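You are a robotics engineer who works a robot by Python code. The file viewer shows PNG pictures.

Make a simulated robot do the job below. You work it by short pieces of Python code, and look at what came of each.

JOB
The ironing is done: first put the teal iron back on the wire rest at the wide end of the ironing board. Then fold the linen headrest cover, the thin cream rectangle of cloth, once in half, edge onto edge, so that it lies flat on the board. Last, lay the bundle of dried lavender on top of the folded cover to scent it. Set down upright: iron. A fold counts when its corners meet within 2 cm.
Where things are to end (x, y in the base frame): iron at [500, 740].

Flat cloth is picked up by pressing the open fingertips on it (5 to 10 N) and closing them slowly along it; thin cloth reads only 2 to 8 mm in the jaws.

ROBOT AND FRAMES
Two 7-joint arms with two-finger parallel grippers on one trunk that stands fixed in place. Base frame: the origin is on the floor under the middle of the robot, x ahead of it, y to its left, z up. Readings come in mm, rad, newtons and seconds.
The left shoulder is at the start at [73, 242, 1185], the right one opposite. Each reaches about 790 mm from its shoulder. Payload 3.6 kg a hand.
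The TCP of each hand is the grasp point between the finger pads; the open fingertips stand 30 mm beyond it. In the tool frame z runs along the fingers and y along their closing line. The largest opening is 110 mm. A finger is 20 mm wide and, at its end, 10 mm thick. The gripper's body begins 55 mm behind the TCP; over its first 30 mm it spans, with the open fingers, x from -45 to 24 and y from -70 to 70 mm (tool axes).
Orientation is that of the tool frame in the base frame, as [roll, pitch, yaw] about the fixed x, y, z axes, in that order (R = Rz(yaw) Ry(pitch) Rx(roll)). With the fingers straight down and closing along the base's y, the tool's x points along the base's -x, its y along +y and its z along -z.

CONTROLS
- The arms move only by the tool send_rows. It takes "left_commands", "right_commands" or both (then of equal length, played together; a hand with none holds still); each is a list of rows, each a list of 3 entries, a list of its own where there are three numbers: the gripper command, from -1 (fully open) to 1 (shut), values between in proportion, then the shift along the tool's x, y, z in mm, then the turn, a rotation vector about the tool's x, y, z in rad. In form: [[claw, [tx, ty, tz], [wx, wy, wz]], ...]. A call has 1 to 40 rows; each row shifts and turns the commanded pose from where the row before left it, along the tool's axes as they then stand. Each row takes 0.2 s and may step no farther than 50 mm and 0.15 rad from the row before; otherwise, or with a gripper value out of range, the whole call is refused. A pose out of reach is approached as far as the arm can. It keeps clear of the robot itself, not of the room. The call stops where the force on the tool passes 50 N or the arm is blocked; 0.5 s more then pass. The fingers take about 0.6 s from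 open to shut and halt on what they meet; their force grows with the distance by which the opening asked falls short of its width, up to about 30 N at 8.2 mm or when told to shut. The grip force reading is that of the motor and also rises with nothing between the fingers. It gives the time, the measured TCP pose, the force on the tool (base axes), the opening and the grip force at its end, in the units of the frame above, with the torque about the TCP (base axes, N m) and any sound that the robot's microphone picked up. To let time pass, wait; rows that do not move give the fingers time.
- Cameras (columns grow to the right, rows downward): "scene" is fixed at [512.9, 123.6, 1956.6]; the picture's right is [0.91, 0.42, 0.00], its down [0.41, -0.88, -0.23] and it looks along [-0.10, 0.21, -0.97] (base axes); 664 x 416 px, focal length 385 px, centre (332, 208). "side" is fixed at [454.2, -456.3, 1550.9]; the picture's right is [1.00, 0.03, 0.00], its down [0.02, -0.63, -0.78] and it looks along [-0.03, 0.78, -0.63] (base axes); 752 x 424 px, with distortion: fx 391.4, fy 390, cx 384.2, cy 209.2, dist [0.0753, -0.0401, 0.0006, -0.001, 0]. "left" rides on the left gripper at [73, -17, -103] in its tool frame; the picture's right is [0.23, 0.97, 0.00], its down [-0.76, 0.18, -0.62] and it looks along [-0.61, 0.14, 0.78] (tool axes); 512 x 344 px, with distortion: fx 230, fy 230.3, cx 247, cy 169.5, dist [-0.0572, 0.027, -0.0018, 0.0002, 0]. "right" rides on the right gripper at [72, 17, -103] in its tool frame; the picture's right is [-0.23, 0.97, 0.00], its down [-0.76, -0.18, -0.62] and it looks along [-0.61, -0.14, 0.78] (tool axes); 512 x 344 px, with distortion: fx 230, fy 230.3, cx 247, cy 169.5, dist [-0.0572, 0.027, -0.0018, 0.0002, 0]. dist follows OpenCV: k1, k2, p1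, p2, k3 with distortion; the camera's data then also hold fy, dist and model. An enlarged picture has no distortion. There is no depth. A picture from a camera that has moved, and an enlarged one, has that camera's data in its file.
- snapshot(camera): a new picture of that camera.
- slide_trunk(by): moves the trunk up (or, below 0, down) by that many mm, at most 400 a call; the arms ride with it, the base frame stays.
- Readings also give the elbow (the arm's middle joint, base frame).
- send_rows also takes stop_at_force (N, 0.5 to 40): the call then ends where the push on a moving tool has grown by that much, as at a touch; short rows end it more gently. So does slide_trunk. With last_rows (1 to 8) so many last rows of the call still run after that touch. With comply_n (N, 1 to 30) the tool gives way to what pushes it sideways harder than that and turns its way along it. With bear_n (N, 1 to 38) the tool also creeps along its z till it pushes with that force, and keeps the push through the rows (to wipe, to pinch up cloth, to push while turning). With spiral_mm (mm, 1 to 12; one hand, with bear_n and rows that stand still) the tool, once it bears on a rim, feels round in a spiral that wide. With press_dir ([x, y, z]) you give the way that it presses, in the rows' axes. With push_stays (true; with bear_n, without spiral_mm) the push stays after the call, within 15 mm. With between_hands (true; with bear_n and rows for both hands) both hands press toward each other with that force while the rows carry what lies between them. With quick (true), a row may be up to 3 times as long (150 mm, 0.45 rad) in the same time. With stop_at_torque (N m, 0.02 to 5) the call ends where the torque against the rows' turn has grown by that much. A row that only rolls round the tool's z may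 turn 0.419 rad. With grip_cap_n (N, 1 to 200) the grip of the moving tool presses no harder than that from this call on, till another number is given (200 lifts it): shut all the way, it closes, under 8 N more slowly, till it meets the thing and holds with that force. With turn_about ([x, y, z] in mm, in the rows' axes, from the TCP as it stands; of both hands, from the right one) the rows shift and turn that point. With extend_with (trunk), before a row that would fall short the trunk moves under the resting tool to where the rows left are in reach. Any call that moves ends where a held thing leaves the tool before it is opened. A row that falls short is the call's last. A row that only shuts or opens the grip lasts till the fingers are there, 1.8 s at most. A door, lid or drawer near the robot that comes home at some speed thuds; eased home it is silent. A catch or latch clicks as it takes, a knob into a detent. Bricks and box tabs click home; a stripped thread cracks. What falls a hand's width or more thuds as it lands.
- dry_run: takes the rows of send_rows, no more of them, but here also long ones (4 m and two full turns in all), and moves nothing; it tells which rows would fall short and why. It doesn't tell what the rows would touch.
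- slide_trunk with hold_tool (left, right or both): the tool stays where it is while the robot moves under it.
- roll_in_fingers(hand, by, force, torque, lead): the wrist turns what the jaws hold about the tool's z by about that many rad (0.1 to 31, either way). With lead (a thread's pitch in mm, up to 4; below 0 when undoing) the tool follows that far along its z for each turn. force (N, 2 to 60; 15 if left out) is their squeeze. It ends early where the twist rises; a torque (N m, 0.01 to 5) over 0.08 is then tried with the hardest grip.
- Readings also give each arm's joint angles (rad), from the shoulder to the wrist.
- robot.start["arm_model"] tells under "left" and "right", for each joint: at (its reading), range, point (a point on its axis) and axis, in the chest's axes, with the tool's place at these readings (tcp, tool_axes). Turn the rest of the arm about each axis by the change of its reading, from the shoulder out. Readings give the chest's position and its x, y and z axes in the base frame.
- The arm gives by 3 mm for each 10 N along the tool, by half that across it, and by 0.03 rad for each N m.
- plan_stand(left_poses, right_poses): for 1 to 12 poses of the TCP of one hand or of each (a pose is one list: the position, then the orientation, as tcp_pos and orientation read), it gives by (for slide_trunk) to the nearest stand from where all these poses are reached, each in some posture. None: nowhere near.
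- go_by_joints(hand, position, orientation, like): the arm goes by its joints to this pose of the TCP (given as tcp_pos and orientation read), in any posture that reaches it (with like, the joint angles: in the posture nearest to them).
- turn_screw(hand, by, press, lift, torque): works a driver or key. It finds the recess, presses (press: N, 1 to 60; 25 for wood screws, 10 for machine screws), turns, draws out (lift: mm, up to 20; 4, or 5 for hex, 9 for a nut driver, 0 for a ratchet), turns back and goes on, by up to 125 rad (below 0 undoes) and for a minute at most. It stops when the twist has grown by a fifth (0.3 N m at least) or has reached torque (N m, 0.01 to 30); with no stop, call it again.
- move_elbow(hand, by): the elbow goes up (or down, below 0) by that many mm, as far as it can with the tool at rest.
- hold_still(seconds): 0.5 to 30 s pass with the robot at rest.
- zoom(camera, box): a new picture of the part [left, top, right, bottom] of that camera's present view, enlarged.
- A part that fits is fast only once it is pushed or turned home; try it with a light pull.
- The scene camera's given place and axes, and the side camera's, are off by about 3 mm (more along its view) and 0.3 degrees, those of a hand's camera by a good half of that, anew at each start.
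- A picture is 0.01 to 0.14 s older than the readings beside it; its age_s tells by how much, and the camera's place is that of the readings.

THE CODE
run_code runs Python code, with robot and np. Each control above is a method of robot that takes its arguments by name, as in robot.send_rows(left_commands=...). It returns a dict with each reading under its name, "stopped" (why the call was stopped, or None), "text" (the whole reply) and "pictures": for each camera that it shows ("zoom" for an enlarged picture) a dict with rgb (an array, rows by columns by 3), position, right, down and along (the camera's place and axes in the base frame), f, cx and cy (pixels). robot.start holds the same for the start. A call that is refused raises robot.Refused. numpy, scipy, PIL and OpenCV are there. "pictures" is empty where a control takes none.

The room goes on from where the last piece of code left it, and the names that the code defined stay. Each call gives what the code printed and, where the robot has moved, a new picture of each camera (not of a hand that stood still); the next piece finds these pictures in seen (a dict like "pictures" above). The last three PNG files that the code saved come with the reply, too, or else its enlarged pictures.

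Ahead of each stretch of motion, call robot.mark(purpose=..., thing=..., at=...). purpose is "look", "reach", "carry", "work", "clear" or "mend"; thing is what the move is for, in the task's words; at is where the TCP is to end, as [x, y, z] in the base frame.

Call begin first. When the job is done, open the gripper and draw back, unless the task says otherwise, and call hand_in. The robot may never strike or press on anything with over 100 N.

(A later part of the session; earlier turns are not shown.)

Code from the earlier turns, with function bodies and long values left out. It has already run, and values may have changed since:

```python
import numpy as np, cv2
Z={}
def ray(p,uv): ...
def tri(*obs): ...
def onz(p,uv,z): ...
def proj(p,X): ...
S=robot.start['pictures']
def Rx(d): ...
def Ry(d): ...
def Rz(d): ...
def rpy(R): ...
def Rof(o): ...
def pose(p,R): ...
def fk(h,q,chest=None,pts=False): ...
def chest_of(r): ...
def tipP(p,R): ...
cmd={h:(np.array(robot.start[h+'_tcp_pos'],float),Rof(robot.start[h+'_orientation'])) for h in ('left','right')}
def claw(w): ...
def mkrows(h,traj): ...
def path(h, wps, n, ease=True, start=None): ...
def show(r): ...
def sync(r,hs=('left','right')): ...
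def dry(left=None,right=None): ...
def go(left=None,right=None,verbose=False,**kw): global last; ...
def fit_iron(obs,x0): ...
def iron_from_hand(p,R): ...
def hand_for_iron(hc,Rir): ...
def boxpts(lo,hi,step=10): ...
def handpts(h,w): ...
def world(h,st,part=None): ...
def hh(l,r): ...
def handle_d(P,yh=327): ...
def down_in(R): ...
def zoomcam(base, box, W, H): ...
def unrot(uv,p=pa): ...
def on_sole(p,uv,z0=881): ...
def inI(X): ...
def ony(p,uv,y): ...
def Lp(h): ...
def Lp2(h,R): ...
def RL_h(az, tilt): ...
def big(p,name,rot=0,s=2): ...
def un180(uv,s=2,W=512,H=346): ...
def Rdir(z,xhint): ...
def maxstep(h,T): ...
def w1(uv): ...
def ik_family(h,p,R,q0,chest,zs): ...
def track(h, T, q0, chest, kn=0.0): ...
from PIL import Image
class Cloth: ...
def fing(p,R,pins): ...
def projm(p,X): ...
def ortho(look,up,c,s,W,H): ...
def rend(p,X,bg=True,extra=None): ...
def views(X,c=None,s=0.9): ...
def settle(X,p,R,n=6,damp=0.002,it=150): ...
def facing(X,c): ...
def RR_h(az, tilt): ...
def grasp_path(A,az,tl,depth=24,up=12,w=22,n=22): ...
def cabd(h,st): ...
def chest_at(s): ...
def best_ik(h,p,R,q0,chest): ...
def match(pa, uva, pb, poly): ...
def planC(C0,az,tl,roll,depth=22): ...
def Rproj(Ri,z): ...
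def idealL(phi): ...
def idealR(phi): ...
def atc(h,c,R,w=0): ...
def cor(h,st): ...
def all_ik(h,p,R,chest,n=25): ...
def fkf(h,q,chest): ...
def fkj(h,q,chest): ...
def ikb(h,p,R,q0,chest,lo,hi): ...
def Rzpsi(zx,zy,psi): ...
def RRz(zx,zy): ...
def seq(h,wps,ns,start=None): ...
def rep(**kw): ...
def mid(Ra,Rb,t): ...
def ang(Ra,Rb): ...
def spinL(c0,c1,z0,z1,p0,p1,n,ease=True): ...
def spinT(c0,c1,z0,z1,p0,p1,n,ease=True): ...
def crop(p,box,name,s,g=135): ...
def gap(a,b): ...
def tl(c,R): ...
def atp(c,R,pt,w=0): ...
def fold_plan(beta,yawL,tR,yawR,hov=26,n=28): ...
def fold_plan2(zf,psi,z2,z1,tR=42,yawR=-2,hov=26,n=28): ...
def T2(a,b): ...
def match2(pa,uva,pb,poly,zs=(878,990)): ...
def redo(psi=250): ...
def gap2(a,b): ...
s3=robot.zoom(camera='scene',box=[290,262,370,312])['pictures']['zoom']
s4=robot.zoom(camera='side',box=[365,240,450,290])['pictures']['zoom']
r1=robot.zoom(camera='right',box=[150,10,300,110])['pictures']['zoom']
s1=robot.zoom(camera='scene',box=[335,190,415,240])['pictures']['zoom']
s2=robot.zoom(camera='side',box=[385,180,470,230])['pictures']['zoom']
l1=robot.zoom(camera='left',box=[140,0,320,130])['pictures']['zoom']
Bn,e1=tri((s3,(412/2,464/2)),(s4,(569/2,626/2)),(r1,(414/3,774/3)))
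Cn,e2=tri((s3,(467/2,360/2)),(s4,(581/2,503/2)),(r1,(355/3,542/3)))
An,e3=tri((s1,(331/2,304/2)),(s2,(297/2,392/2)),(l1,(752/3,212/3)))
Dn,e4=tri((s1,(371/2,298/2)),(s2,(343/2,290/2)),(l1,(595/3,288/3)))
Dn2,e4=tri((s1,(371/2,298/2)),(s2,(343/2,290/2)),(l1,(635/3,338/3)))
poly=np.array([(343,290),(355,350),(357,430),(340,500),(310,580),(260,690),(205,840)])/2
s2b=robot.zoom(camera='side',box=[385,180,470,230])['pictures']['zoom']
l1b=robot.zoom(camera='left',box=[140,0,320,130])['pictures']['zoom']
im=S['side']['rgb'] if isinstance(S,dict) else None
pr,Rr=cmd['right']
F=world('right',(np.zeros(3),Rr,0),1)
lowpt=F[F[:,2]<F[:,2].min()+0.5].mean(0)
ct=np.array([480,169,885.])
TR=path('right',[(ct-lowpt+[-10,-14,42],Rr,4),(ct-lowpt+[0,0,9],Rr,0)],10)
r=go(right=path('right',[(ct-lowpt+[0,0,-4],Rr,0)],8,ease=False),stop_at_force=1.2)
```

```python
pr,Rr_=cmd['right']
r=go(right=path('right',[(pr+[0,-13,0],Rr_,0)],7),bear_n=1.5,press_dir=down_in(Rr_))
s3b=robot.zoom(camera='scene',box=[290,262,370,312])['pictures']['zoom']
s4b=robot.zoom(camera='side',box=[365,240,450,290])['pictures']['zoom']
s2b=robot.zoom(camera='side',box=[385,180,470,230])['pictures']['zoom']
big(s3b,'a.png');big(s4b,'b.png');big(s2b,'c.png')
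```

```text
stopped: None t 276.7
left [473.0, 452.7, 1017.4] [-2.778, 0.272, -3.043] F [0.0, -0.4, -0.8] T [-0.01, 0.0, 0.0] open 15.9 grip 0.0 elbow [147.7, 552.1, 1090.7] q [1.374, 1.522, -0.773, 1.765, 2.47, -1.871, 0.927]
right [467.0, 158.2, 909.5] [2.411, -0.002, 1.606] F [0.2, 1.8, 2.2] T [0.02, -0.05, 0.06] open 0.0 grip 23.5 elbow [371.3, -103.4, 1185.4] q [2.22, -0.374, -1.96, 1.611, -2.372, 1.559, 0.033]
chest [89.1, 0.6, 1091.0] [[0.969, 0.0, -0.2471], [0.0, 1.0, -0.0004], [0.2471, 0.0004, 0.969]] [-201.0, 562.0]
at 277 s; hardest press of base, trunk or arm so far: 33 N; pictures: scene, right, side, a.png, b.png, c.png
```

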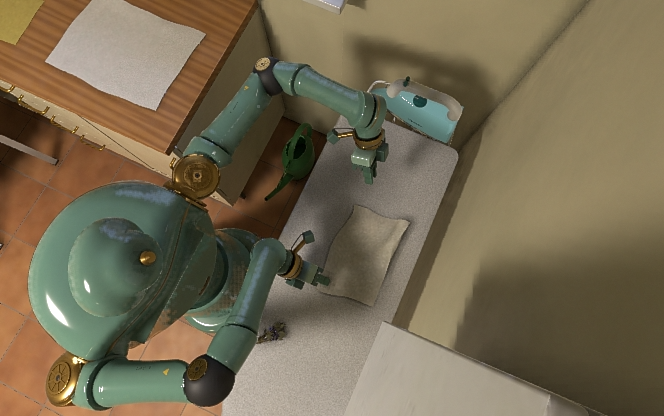

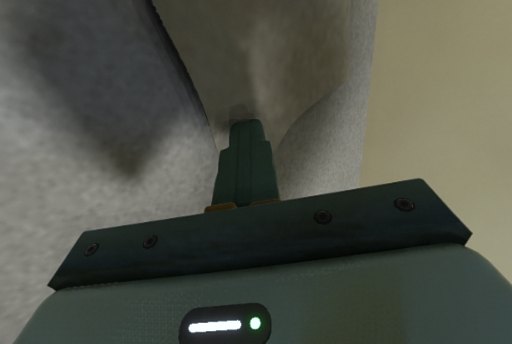

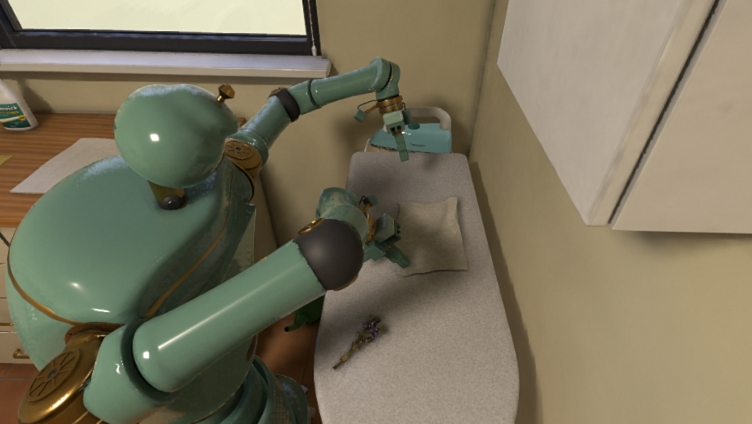

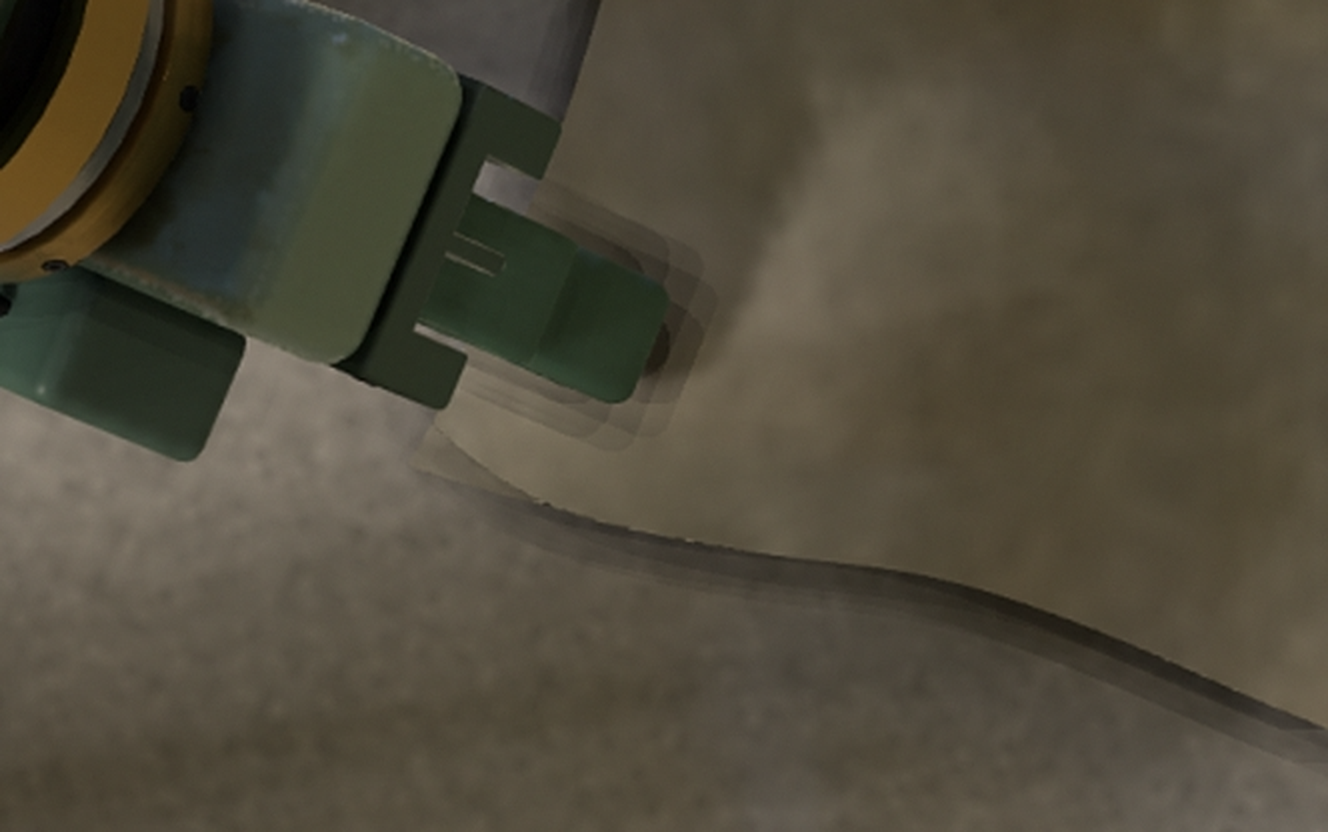

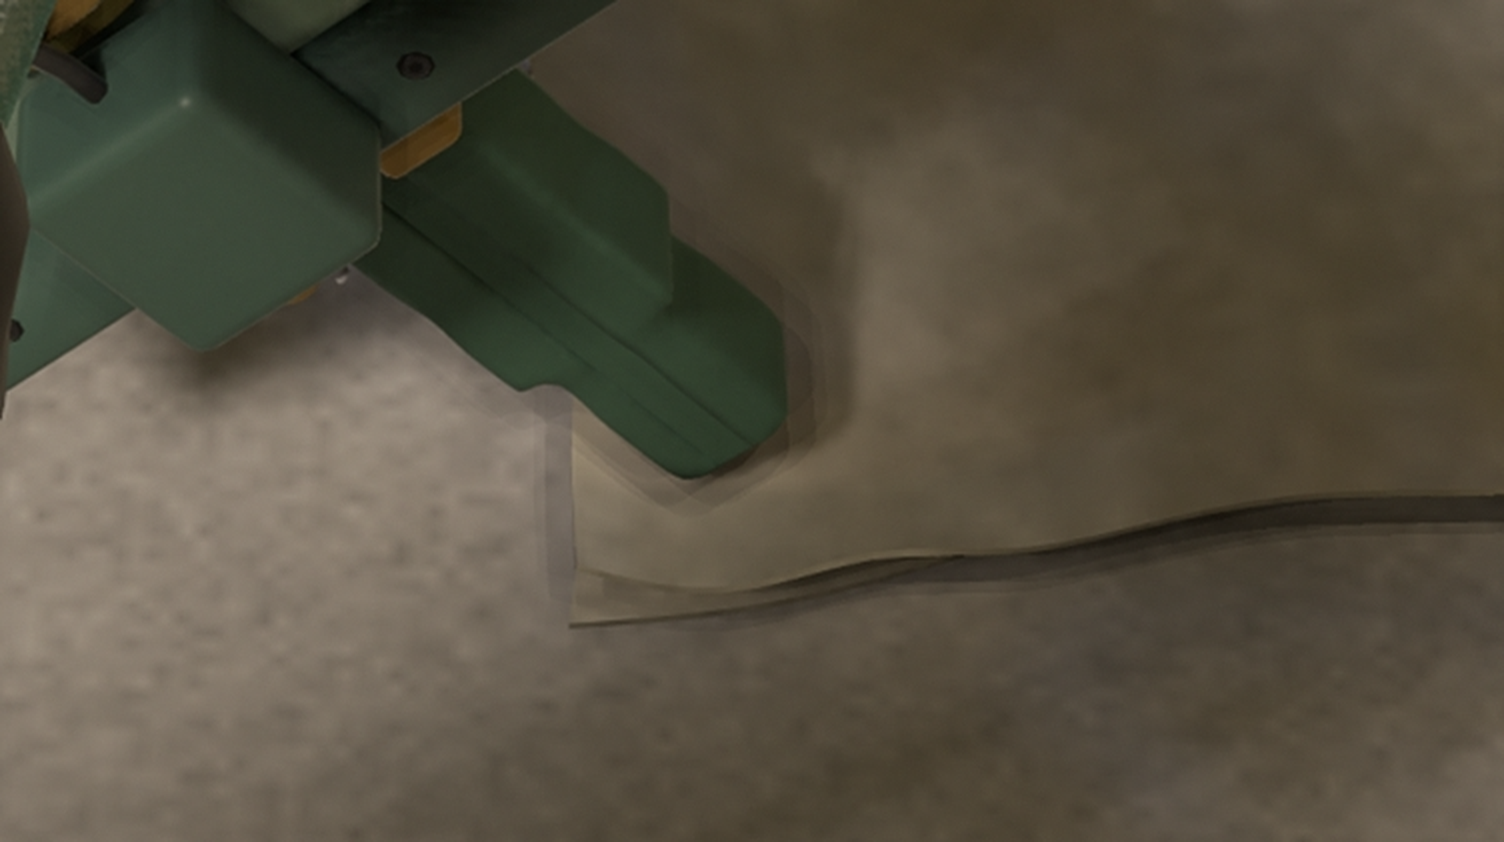

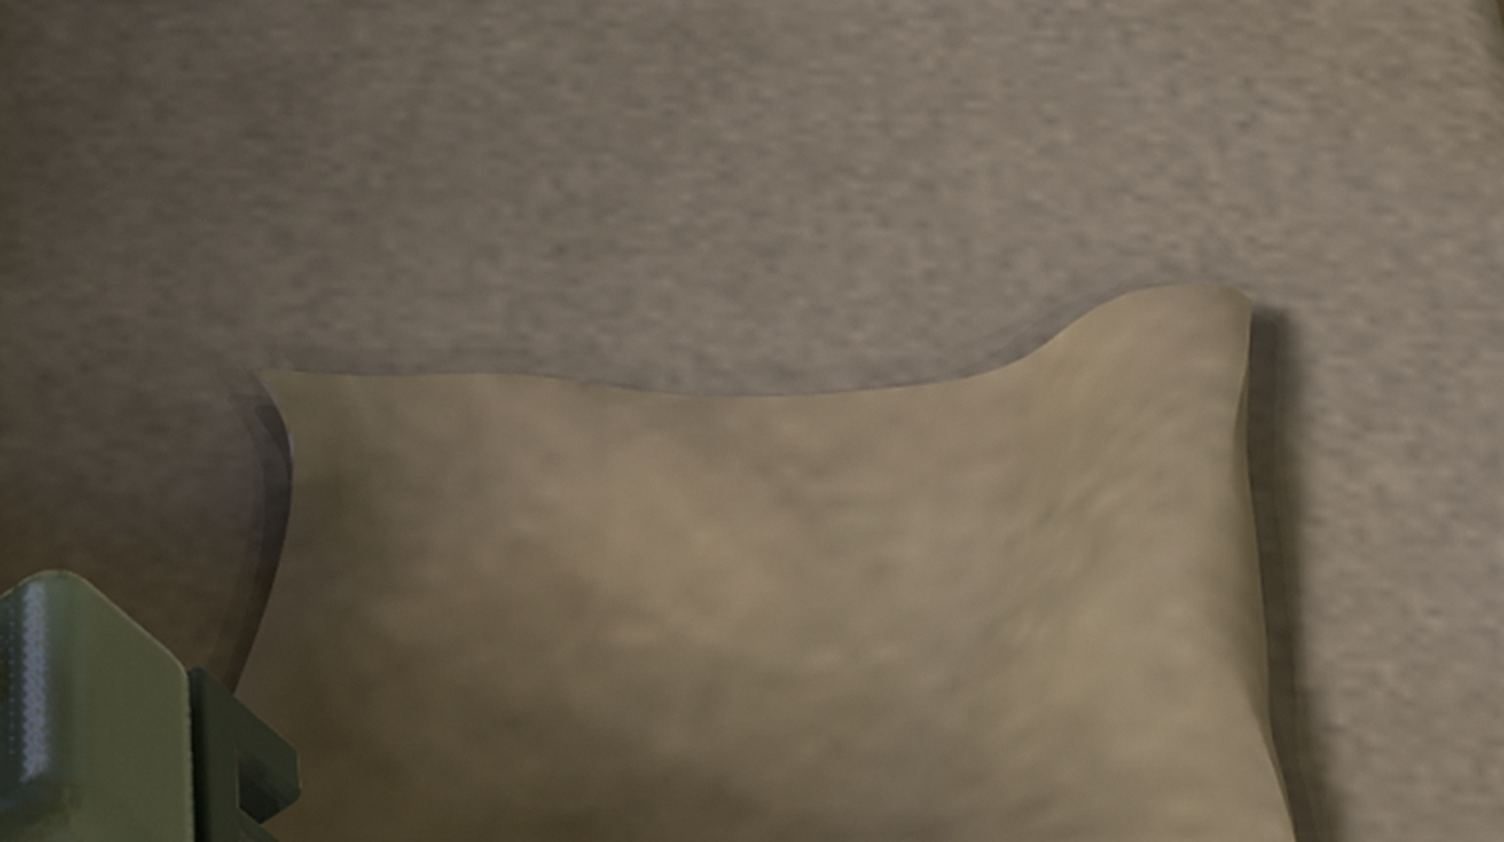

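```python
s1b=robot.zoom(camera='scene',box=[335,190,415,240])['pictures']['zoom']
l1b=robot.zoom(camera='left',box=[140,0,320,130])['pictures']['zoom']
big(s1b,'a.png');big(l1b,'b.png',0,3)
print('C',tri((s3b,(437/2,425/2)),(s4b,(578/2,567/2))),'B',tri((s3b,(412/2,464/2)),(s4b,(569/2,626/2))))
```

```text
C (array([462. , 134.8, 885.3]), array([1.3, 1.3])) B (array([460.8, 127.4, 882. ]), array([1.4, 1.4]))
at 277 s; hardest press of base, trunk or arm so far: 33 N; pictures: a.png, b.png
```

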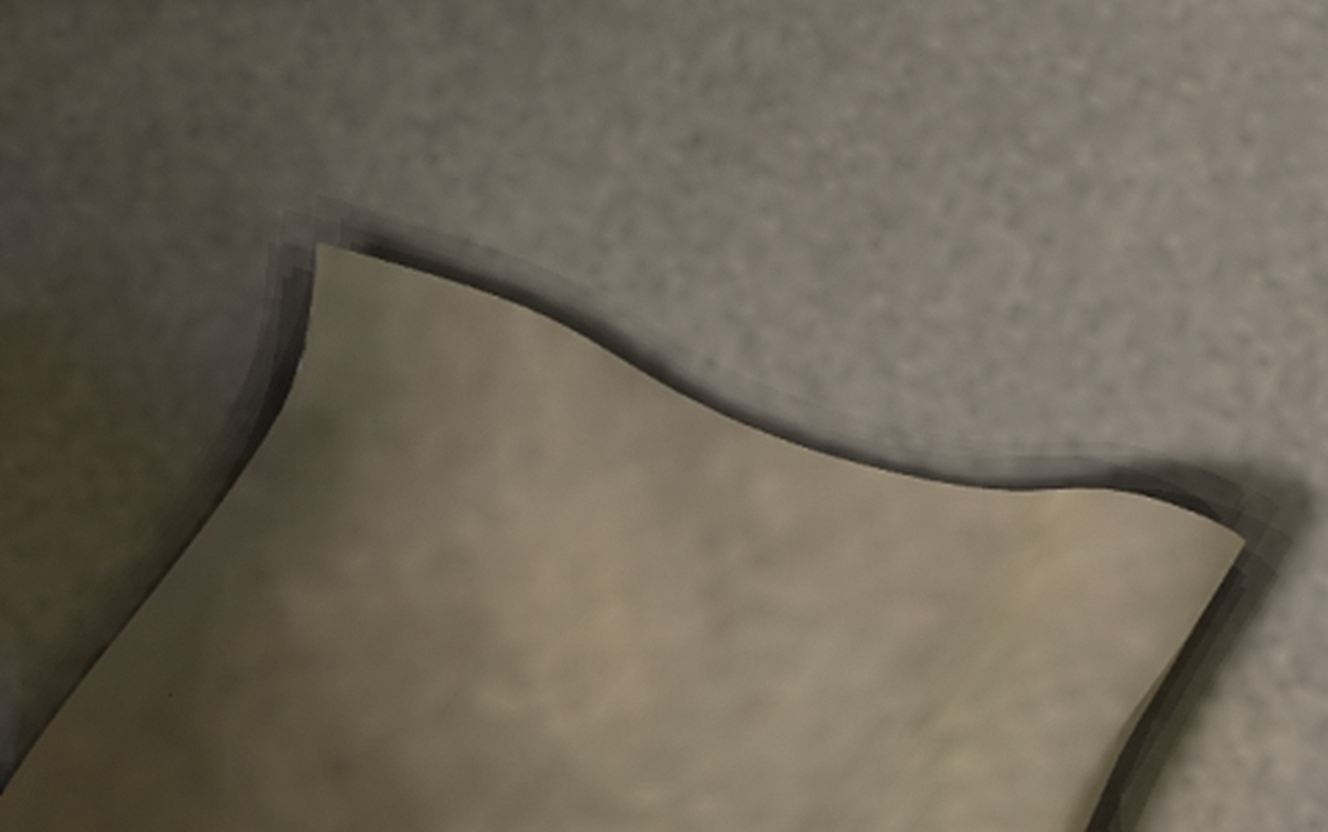

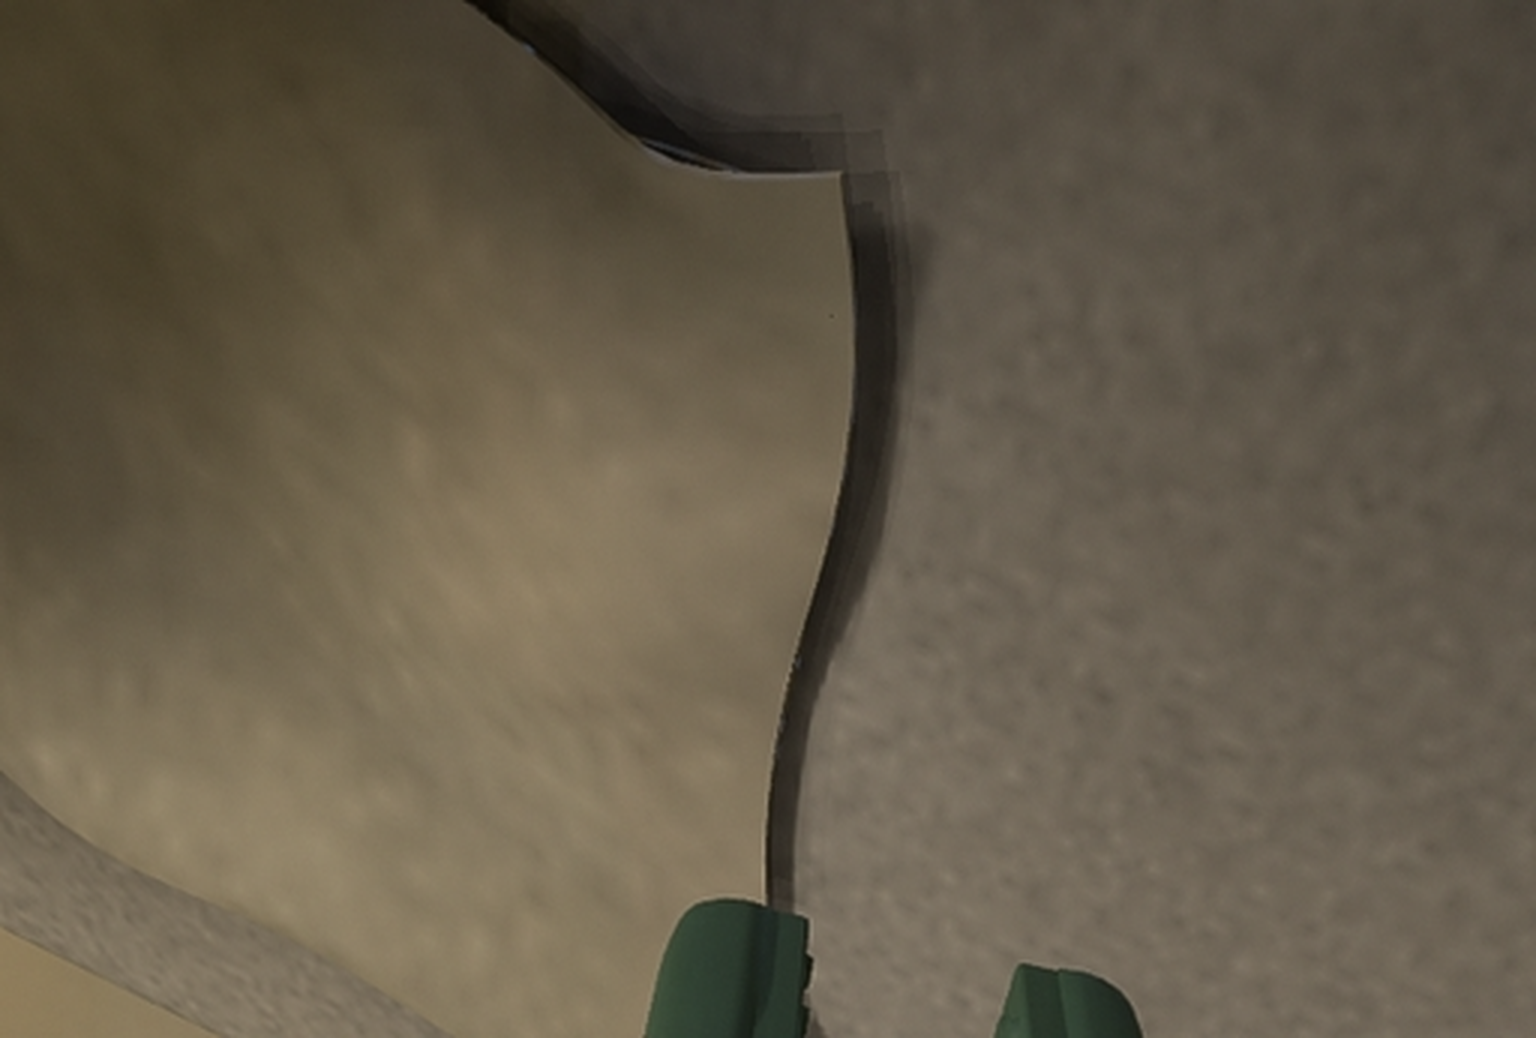

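```python
Dn,e4=tri((s1b,(318/2,241/2)),(s2b,(259/2,370/2)),(l1b,(842/3,173/3)));print('D',Dn,e4,Dn-An)
poly=np.array([(259,370),(400,375),(500,374),(600,385),(700,395),(850,393),(970,377),(1030,355),(1090,315),(1140,290),(1200,283),(1235,290),(1252,305)])/2
for uv in ((450,278),(560,320),(700,400),(850,458),(1000,488),(1060,488),(1120,490),(1180,508),(1220,527),(1246,541)):print(match2(s1b,np.array(uv)/2,s2b,poly))
v1=robot.zoom(camera='side',box=[315,305,415,380])['pictures']['zoom']
v2=robot.zoom(camera='scene',box=[225,310,305,362])['pictures']['zoom']
big(v1,'a.png');big(v2,'b.png');big(Z['d_lav'],'c.png')
```

```text
D [462.  388.2 892.6] [1.9 1.7 0.8] [-6.5  9.2 -2.5]
(array([484., 395., 886.]), np.float64(0.4))
(array([504., 396., 886.]), np.float64(0.8))
(array([531., 393., 885.]), np.float64(0.2))
(array([559., 394., 884.]), np.float64(0.5))
(array([584., 400., 886.]), np.float64(0.3))
(array([593., 404., 888.]), np.float64(0.4))
(array([602., 406., 894.]), np.float64(0.2))
(array([612., 406., 898.]), np.float64(0.6))
(array([619., 406., 900.]), np.float64(0.2))
(array([624., 406., 898.]), np.float64(0.2))
at 277 s; hardest press of base, trunk or arm so far: 33 N; pictures: a.png, b.png, c.png
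```

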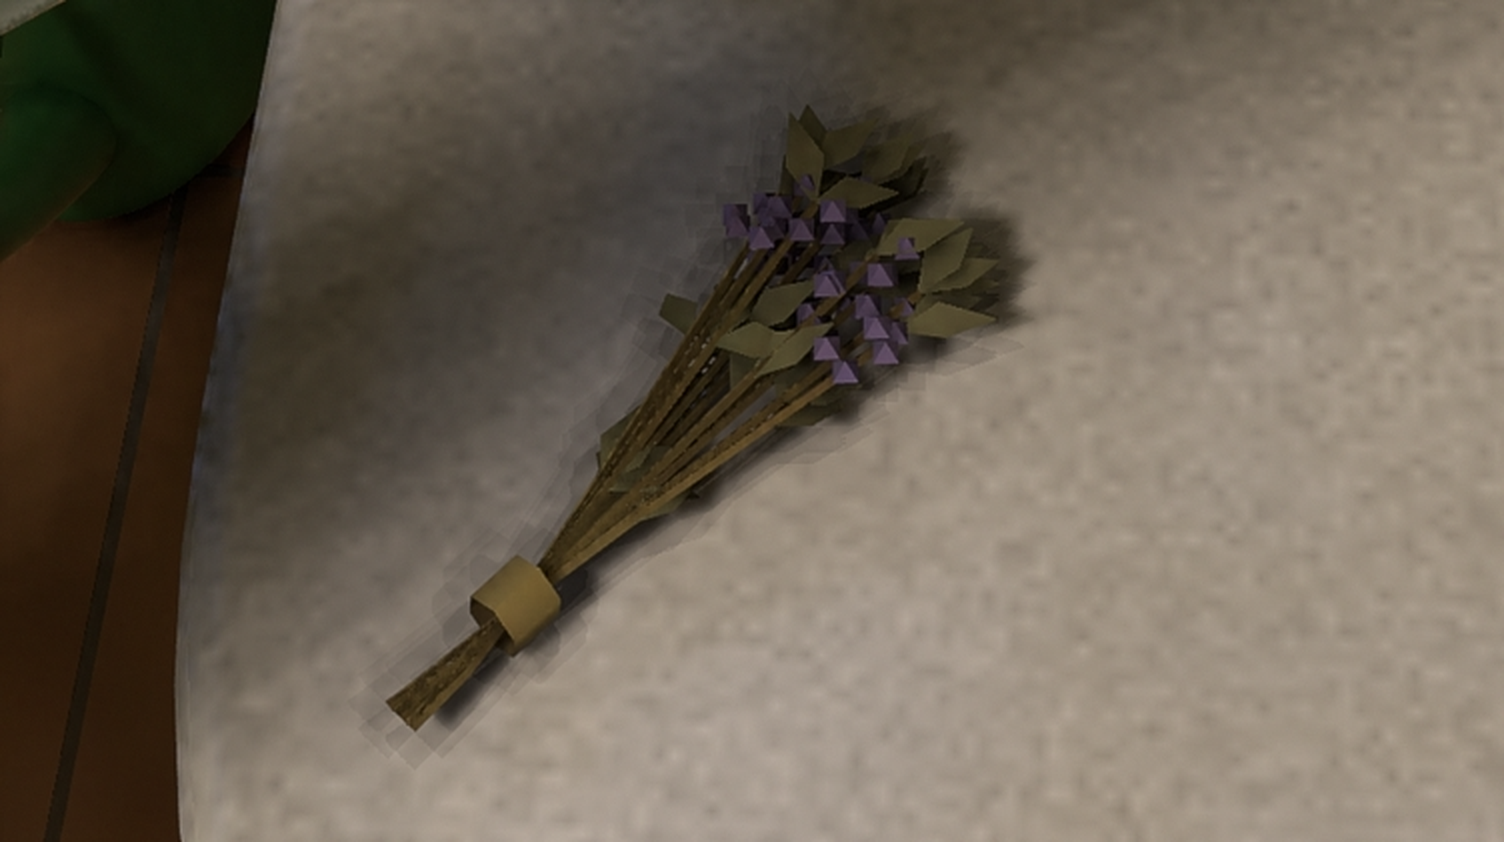

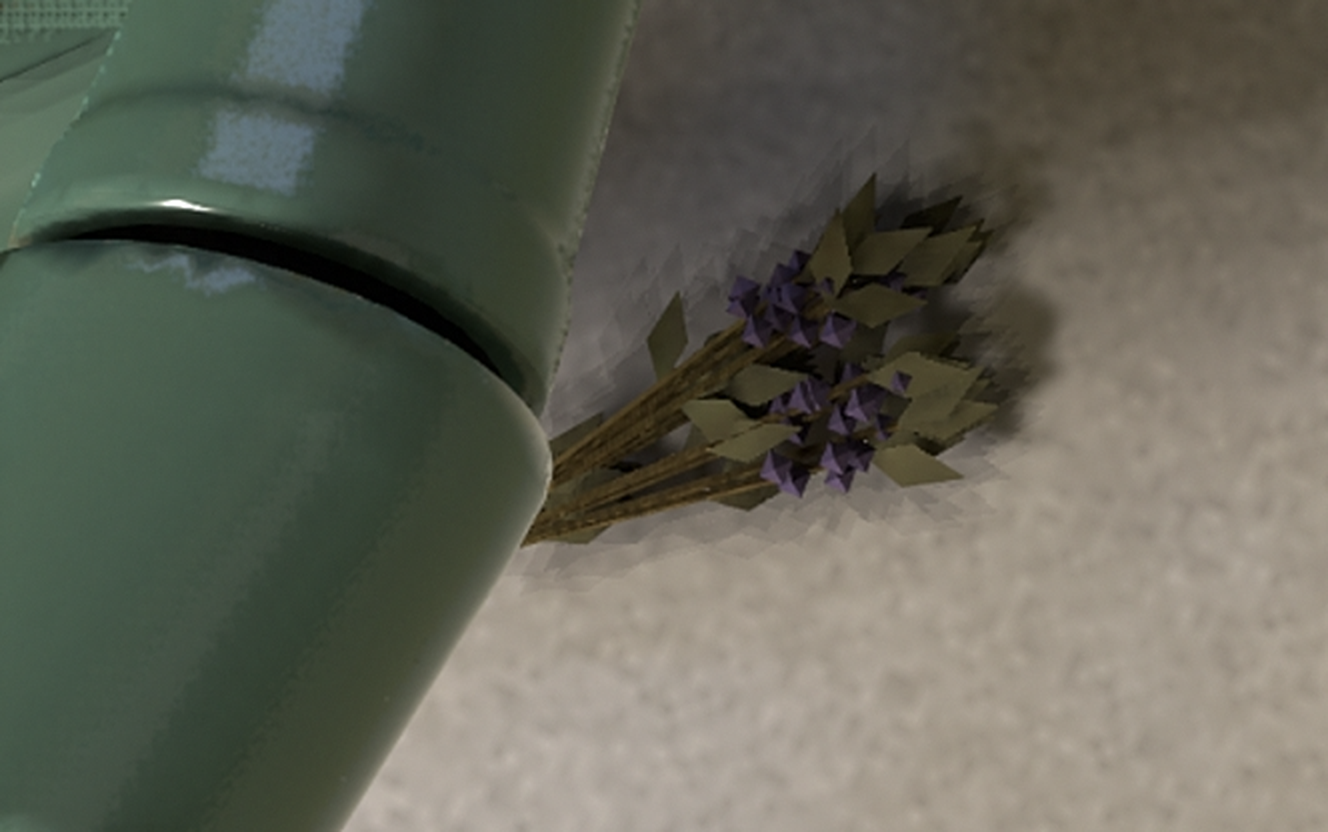

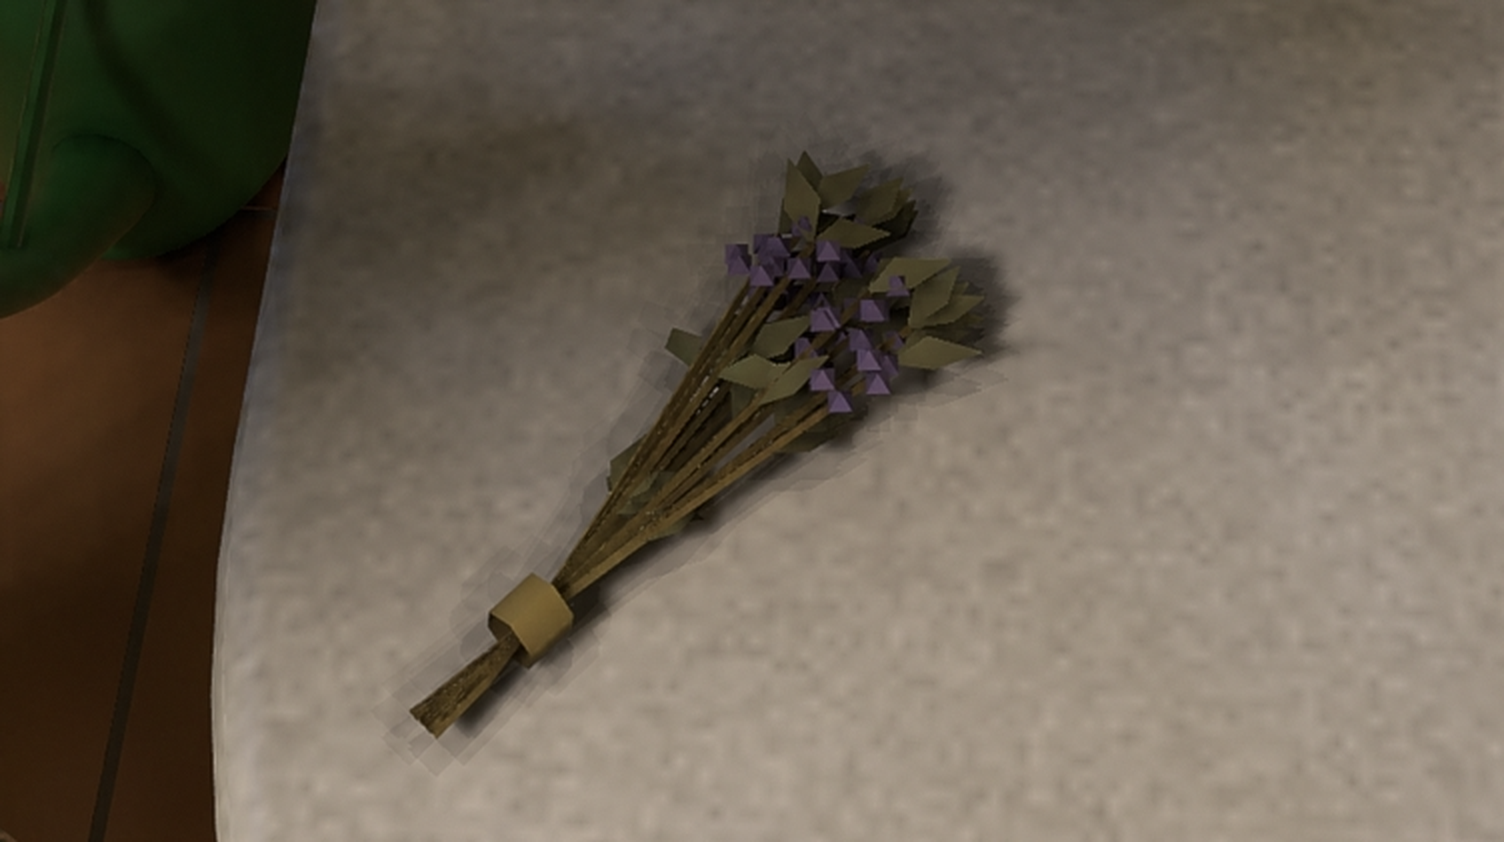

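```python
print('flower',tri((v1,(843/2,372/2)),(v2,(793/2,478/2))),tri((v1,(735/2,220/2)),(v2,(744/2,298/2))))
print('leaf tips',tri((v1,(996/2,319/2)),(v2,(963/2,477/2))),tri((v1,(807/2,105/2)),(v2,(875/2,174/2))))
for z in (886,889,892):print(z,'band',onz(v1,(516/2,604/2),z),'tail',onz(v1,(402/2,714/2),z),'mid',onz(v1,(660/2,470/2),z+2))
print('scene start',[onz(S['scene'],uv,889) for uv in ((250,346),)])
band=onz(v1,(516/2,604/2),889);head=(tri((v1,(843/2,372/2)),(v2,(793/2,478/2)))[0]+tri((v1,(735/2,220/2)),(v2,(744/2,298/2)))[0])/2
azl=np.degrees(np.arctan2(*(head-band)[[1,0]]));print(band,head,azl)
pr,Rr_=cmd['right']
def lav_plan(tl,azp,pb):
    Rg=RR_h(azl,tl);Rp=RR_h(azp,tl)
    tipg=np.array([band[0],band[1],886.])+1.0*np.array([np.cos(np.radians(azl)),np.sin(np.radians(azl)),0])
    up=path('right',[(pr+[0,0,22],Rr_,0),(tipP((440,70,985),mid(Rr_,Rg,0.5)),mid(Rr_,Rg,0.5),30),(tipP(tipg+[0,0,50],Rg),Rg,40)],16)
    dn=path('right',[(tipP(tipg,Rg),Rg,40)],6,start=up[-1])
    tipp=np.array([pb[0],pb[1],892.])
    car=path('right',[(tipP(tipg+[5,8,45],Rg),Rg,0),(tipP((tipg+tipp)/2+[0,0,70],mid(Rg,Rp,0.5)),mid(Rg,Rp,0.5),0),(tipP(tipp+[0,-6,35],Rp),Rp,0),(tipP(tipp,Rp),Rp,0)],18,start=dn[-1])
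    return up,dn,car
for tl,azp,pb in ((15,68,(522,212)),(20,68,(525,218)),(25,70,(528,222))):
    up,dn,car=lav_plan(tl,azp,pb);print(tl,rep(right=up+dn+car),maxstep('right',up+dn+car))
    E=track('right',up+dn+car,np.array(r['right_joint angles']),chest_of(r),0.7);print([E[i][0].round(0).tolist() for i in (8,21,30,39)])
```

```text
flower (array([417.2, -34.2, 895.4]), array([2., 2.])) (array([398. , -11.2, 903.7]), array([1.8, 1.8]))
leaf tips (array([442.3, -22.6, 894.4]), array([1.9, 1.9])) (array([408.4,  14.8, 900.3]), array([1.8, 1.8]))
886 band [368.4 -72.3 886. ] tail [352.6 -91.6 886. ] mid [389.7 -48.9 888. ]
889 band [368.8 -74.  889. ] tail [353.  -93.3 889. ] mid [390.  -50.7 891. ]
892 band [369.2 -75.8 892. ] tail [353.5 -94.9 892. ] mid [390.3 -52.6 894. ]
scene start [array([366.4, -74. , 889. ])]
[368.8 -74.  889. ] [407.6 -22.7 899.6] 52.93926004182626
15 every row is in reach (np.float64(35.9), np.float64(0.098))
[[392.0, -262.0, 1218.0], [373.0, -405.0, 1123.0], [409.0, -272.0, 1168.0], [390.0, -108.0, 1113.0]]
20 right hand would fall short: row 20 (row 20: joint 4 at its end (1 is at the shoulder); short by 12.0 mm and 0.0 rad; another posture of the arm reaches the last pose; with extend_with the robot looks for a place from which the rows are in reach) (np.float64(36.5), np.float64(0.098))
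[[392.0, -271.0, 1214.0], [365.0, -419.0, 1114.0], [409.0, -285.0, 1160.0], [398.0, -124.0, 1108.0]]
25 right hand would fall short: row 15, 16, 19, 21 (row 15: joint 4 at its end (1 is at the shoulder); short by 7.0 mm and 0.017 rad; another posture of the arm reaches the last pose; with extend_with the robot looks for a place from which the rows are in reach) (np.float64(37.0), np.float64(0.1))
[[393.0, -280.0, 1211.0], [359.0, -428.0, 1063.0], [416.0, -295.0, 1113.0], [404.0, -140.0, 1085.0]]
at 277 s; hardest press of base, trunk or arm so far: 33 N; pictures: scene, side
```

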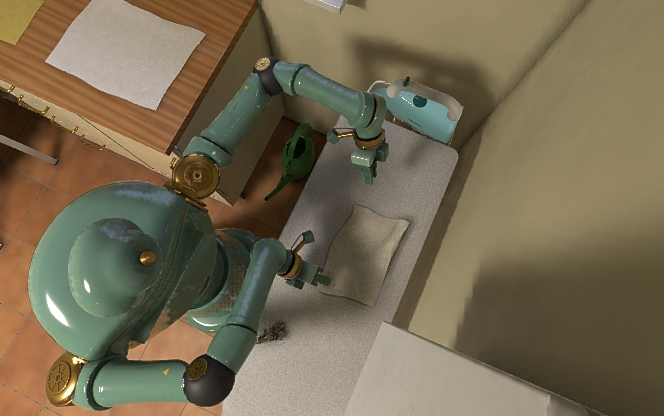

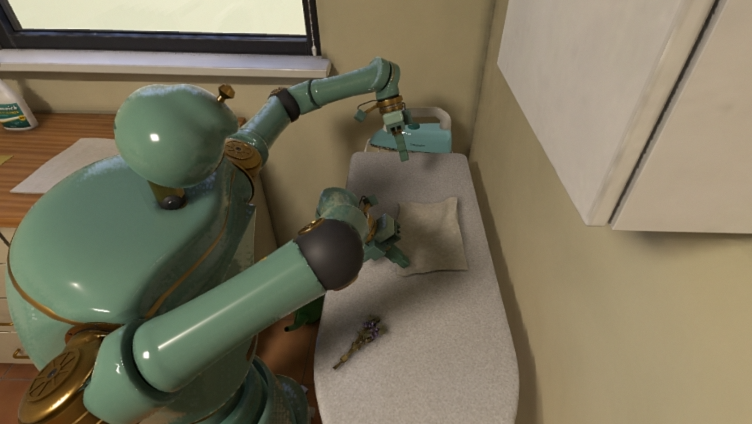

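```python
up,dn,car=lav_plan(15,68,(522,212))
lift=path('right',[(pr+[0,0,14],Rr_,0)],3)
Rg=dn[-1][1]
up=path('right',[(tipP((462,120,945),mid(Rr_,Rg,0.15)),mid(Rr_,Rg,0.15),10),(tipP((415,15,965),mid(Rr_,Rg,0.65)),mid(Rr_,Rg,0.65),30),up[-1]],16,start=lift[-1])
print(rep(right=lift+up+dn))
robot.mark(purpose='reach',thing='bundle of dried lavender',at=[float(x) for x in dn[-1][0]])
r=go(right=lift+up)
sc=robot.zoom(camera='scene',box=[290,190,450,335])['pictures']['zoom']
sd=robot.zoom(camera='side',box=[355,180,505,290])['pictures']['zoom']
cr=robot.snapshot(camera='right')['pictures']['right']
big(sc,'a.png');big(sd,'b.png');big(cr,'c.png',0,3)
```

```text
every row is in reach
stopped: None t 281.5
left [473.2, 452.5, 1017.4] [-2.778, 0.272, -3.043] F [0.0, -0.1, 0.4] T [0.01, 0.0, 0.02] open 15.9 grip 0.1 elbow [147.7, 552.1, 1090.7] q [1.374, 1.522, -0.773, 1.765, 2.47, -1.871, 0.929]
right [363.3, -79.3, 965.3] [3.137, -0.264, 0.926] F [-0.1, 0.2, 0.4] T [0.0, 0.03, 0.0] open 40.0 grip 0.1 elbow [362.5, -405.5, 1155.0] q [2.08, 0.649, -1.559, 2.436, -1.998, 1.618, 0.401]
chest [89.2, 0.4, 1090.9] [[0.969, -0.0001, -0.2472], [0.0, 1.0, -0.0002], [0.2472, 0.0002, 0.969]] [-204.0, 559.0]
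at 281 s; hardest press of base, trunk or arm so far: 33 N; pictures: scene, right, side, a.png, b.png, c.png
```

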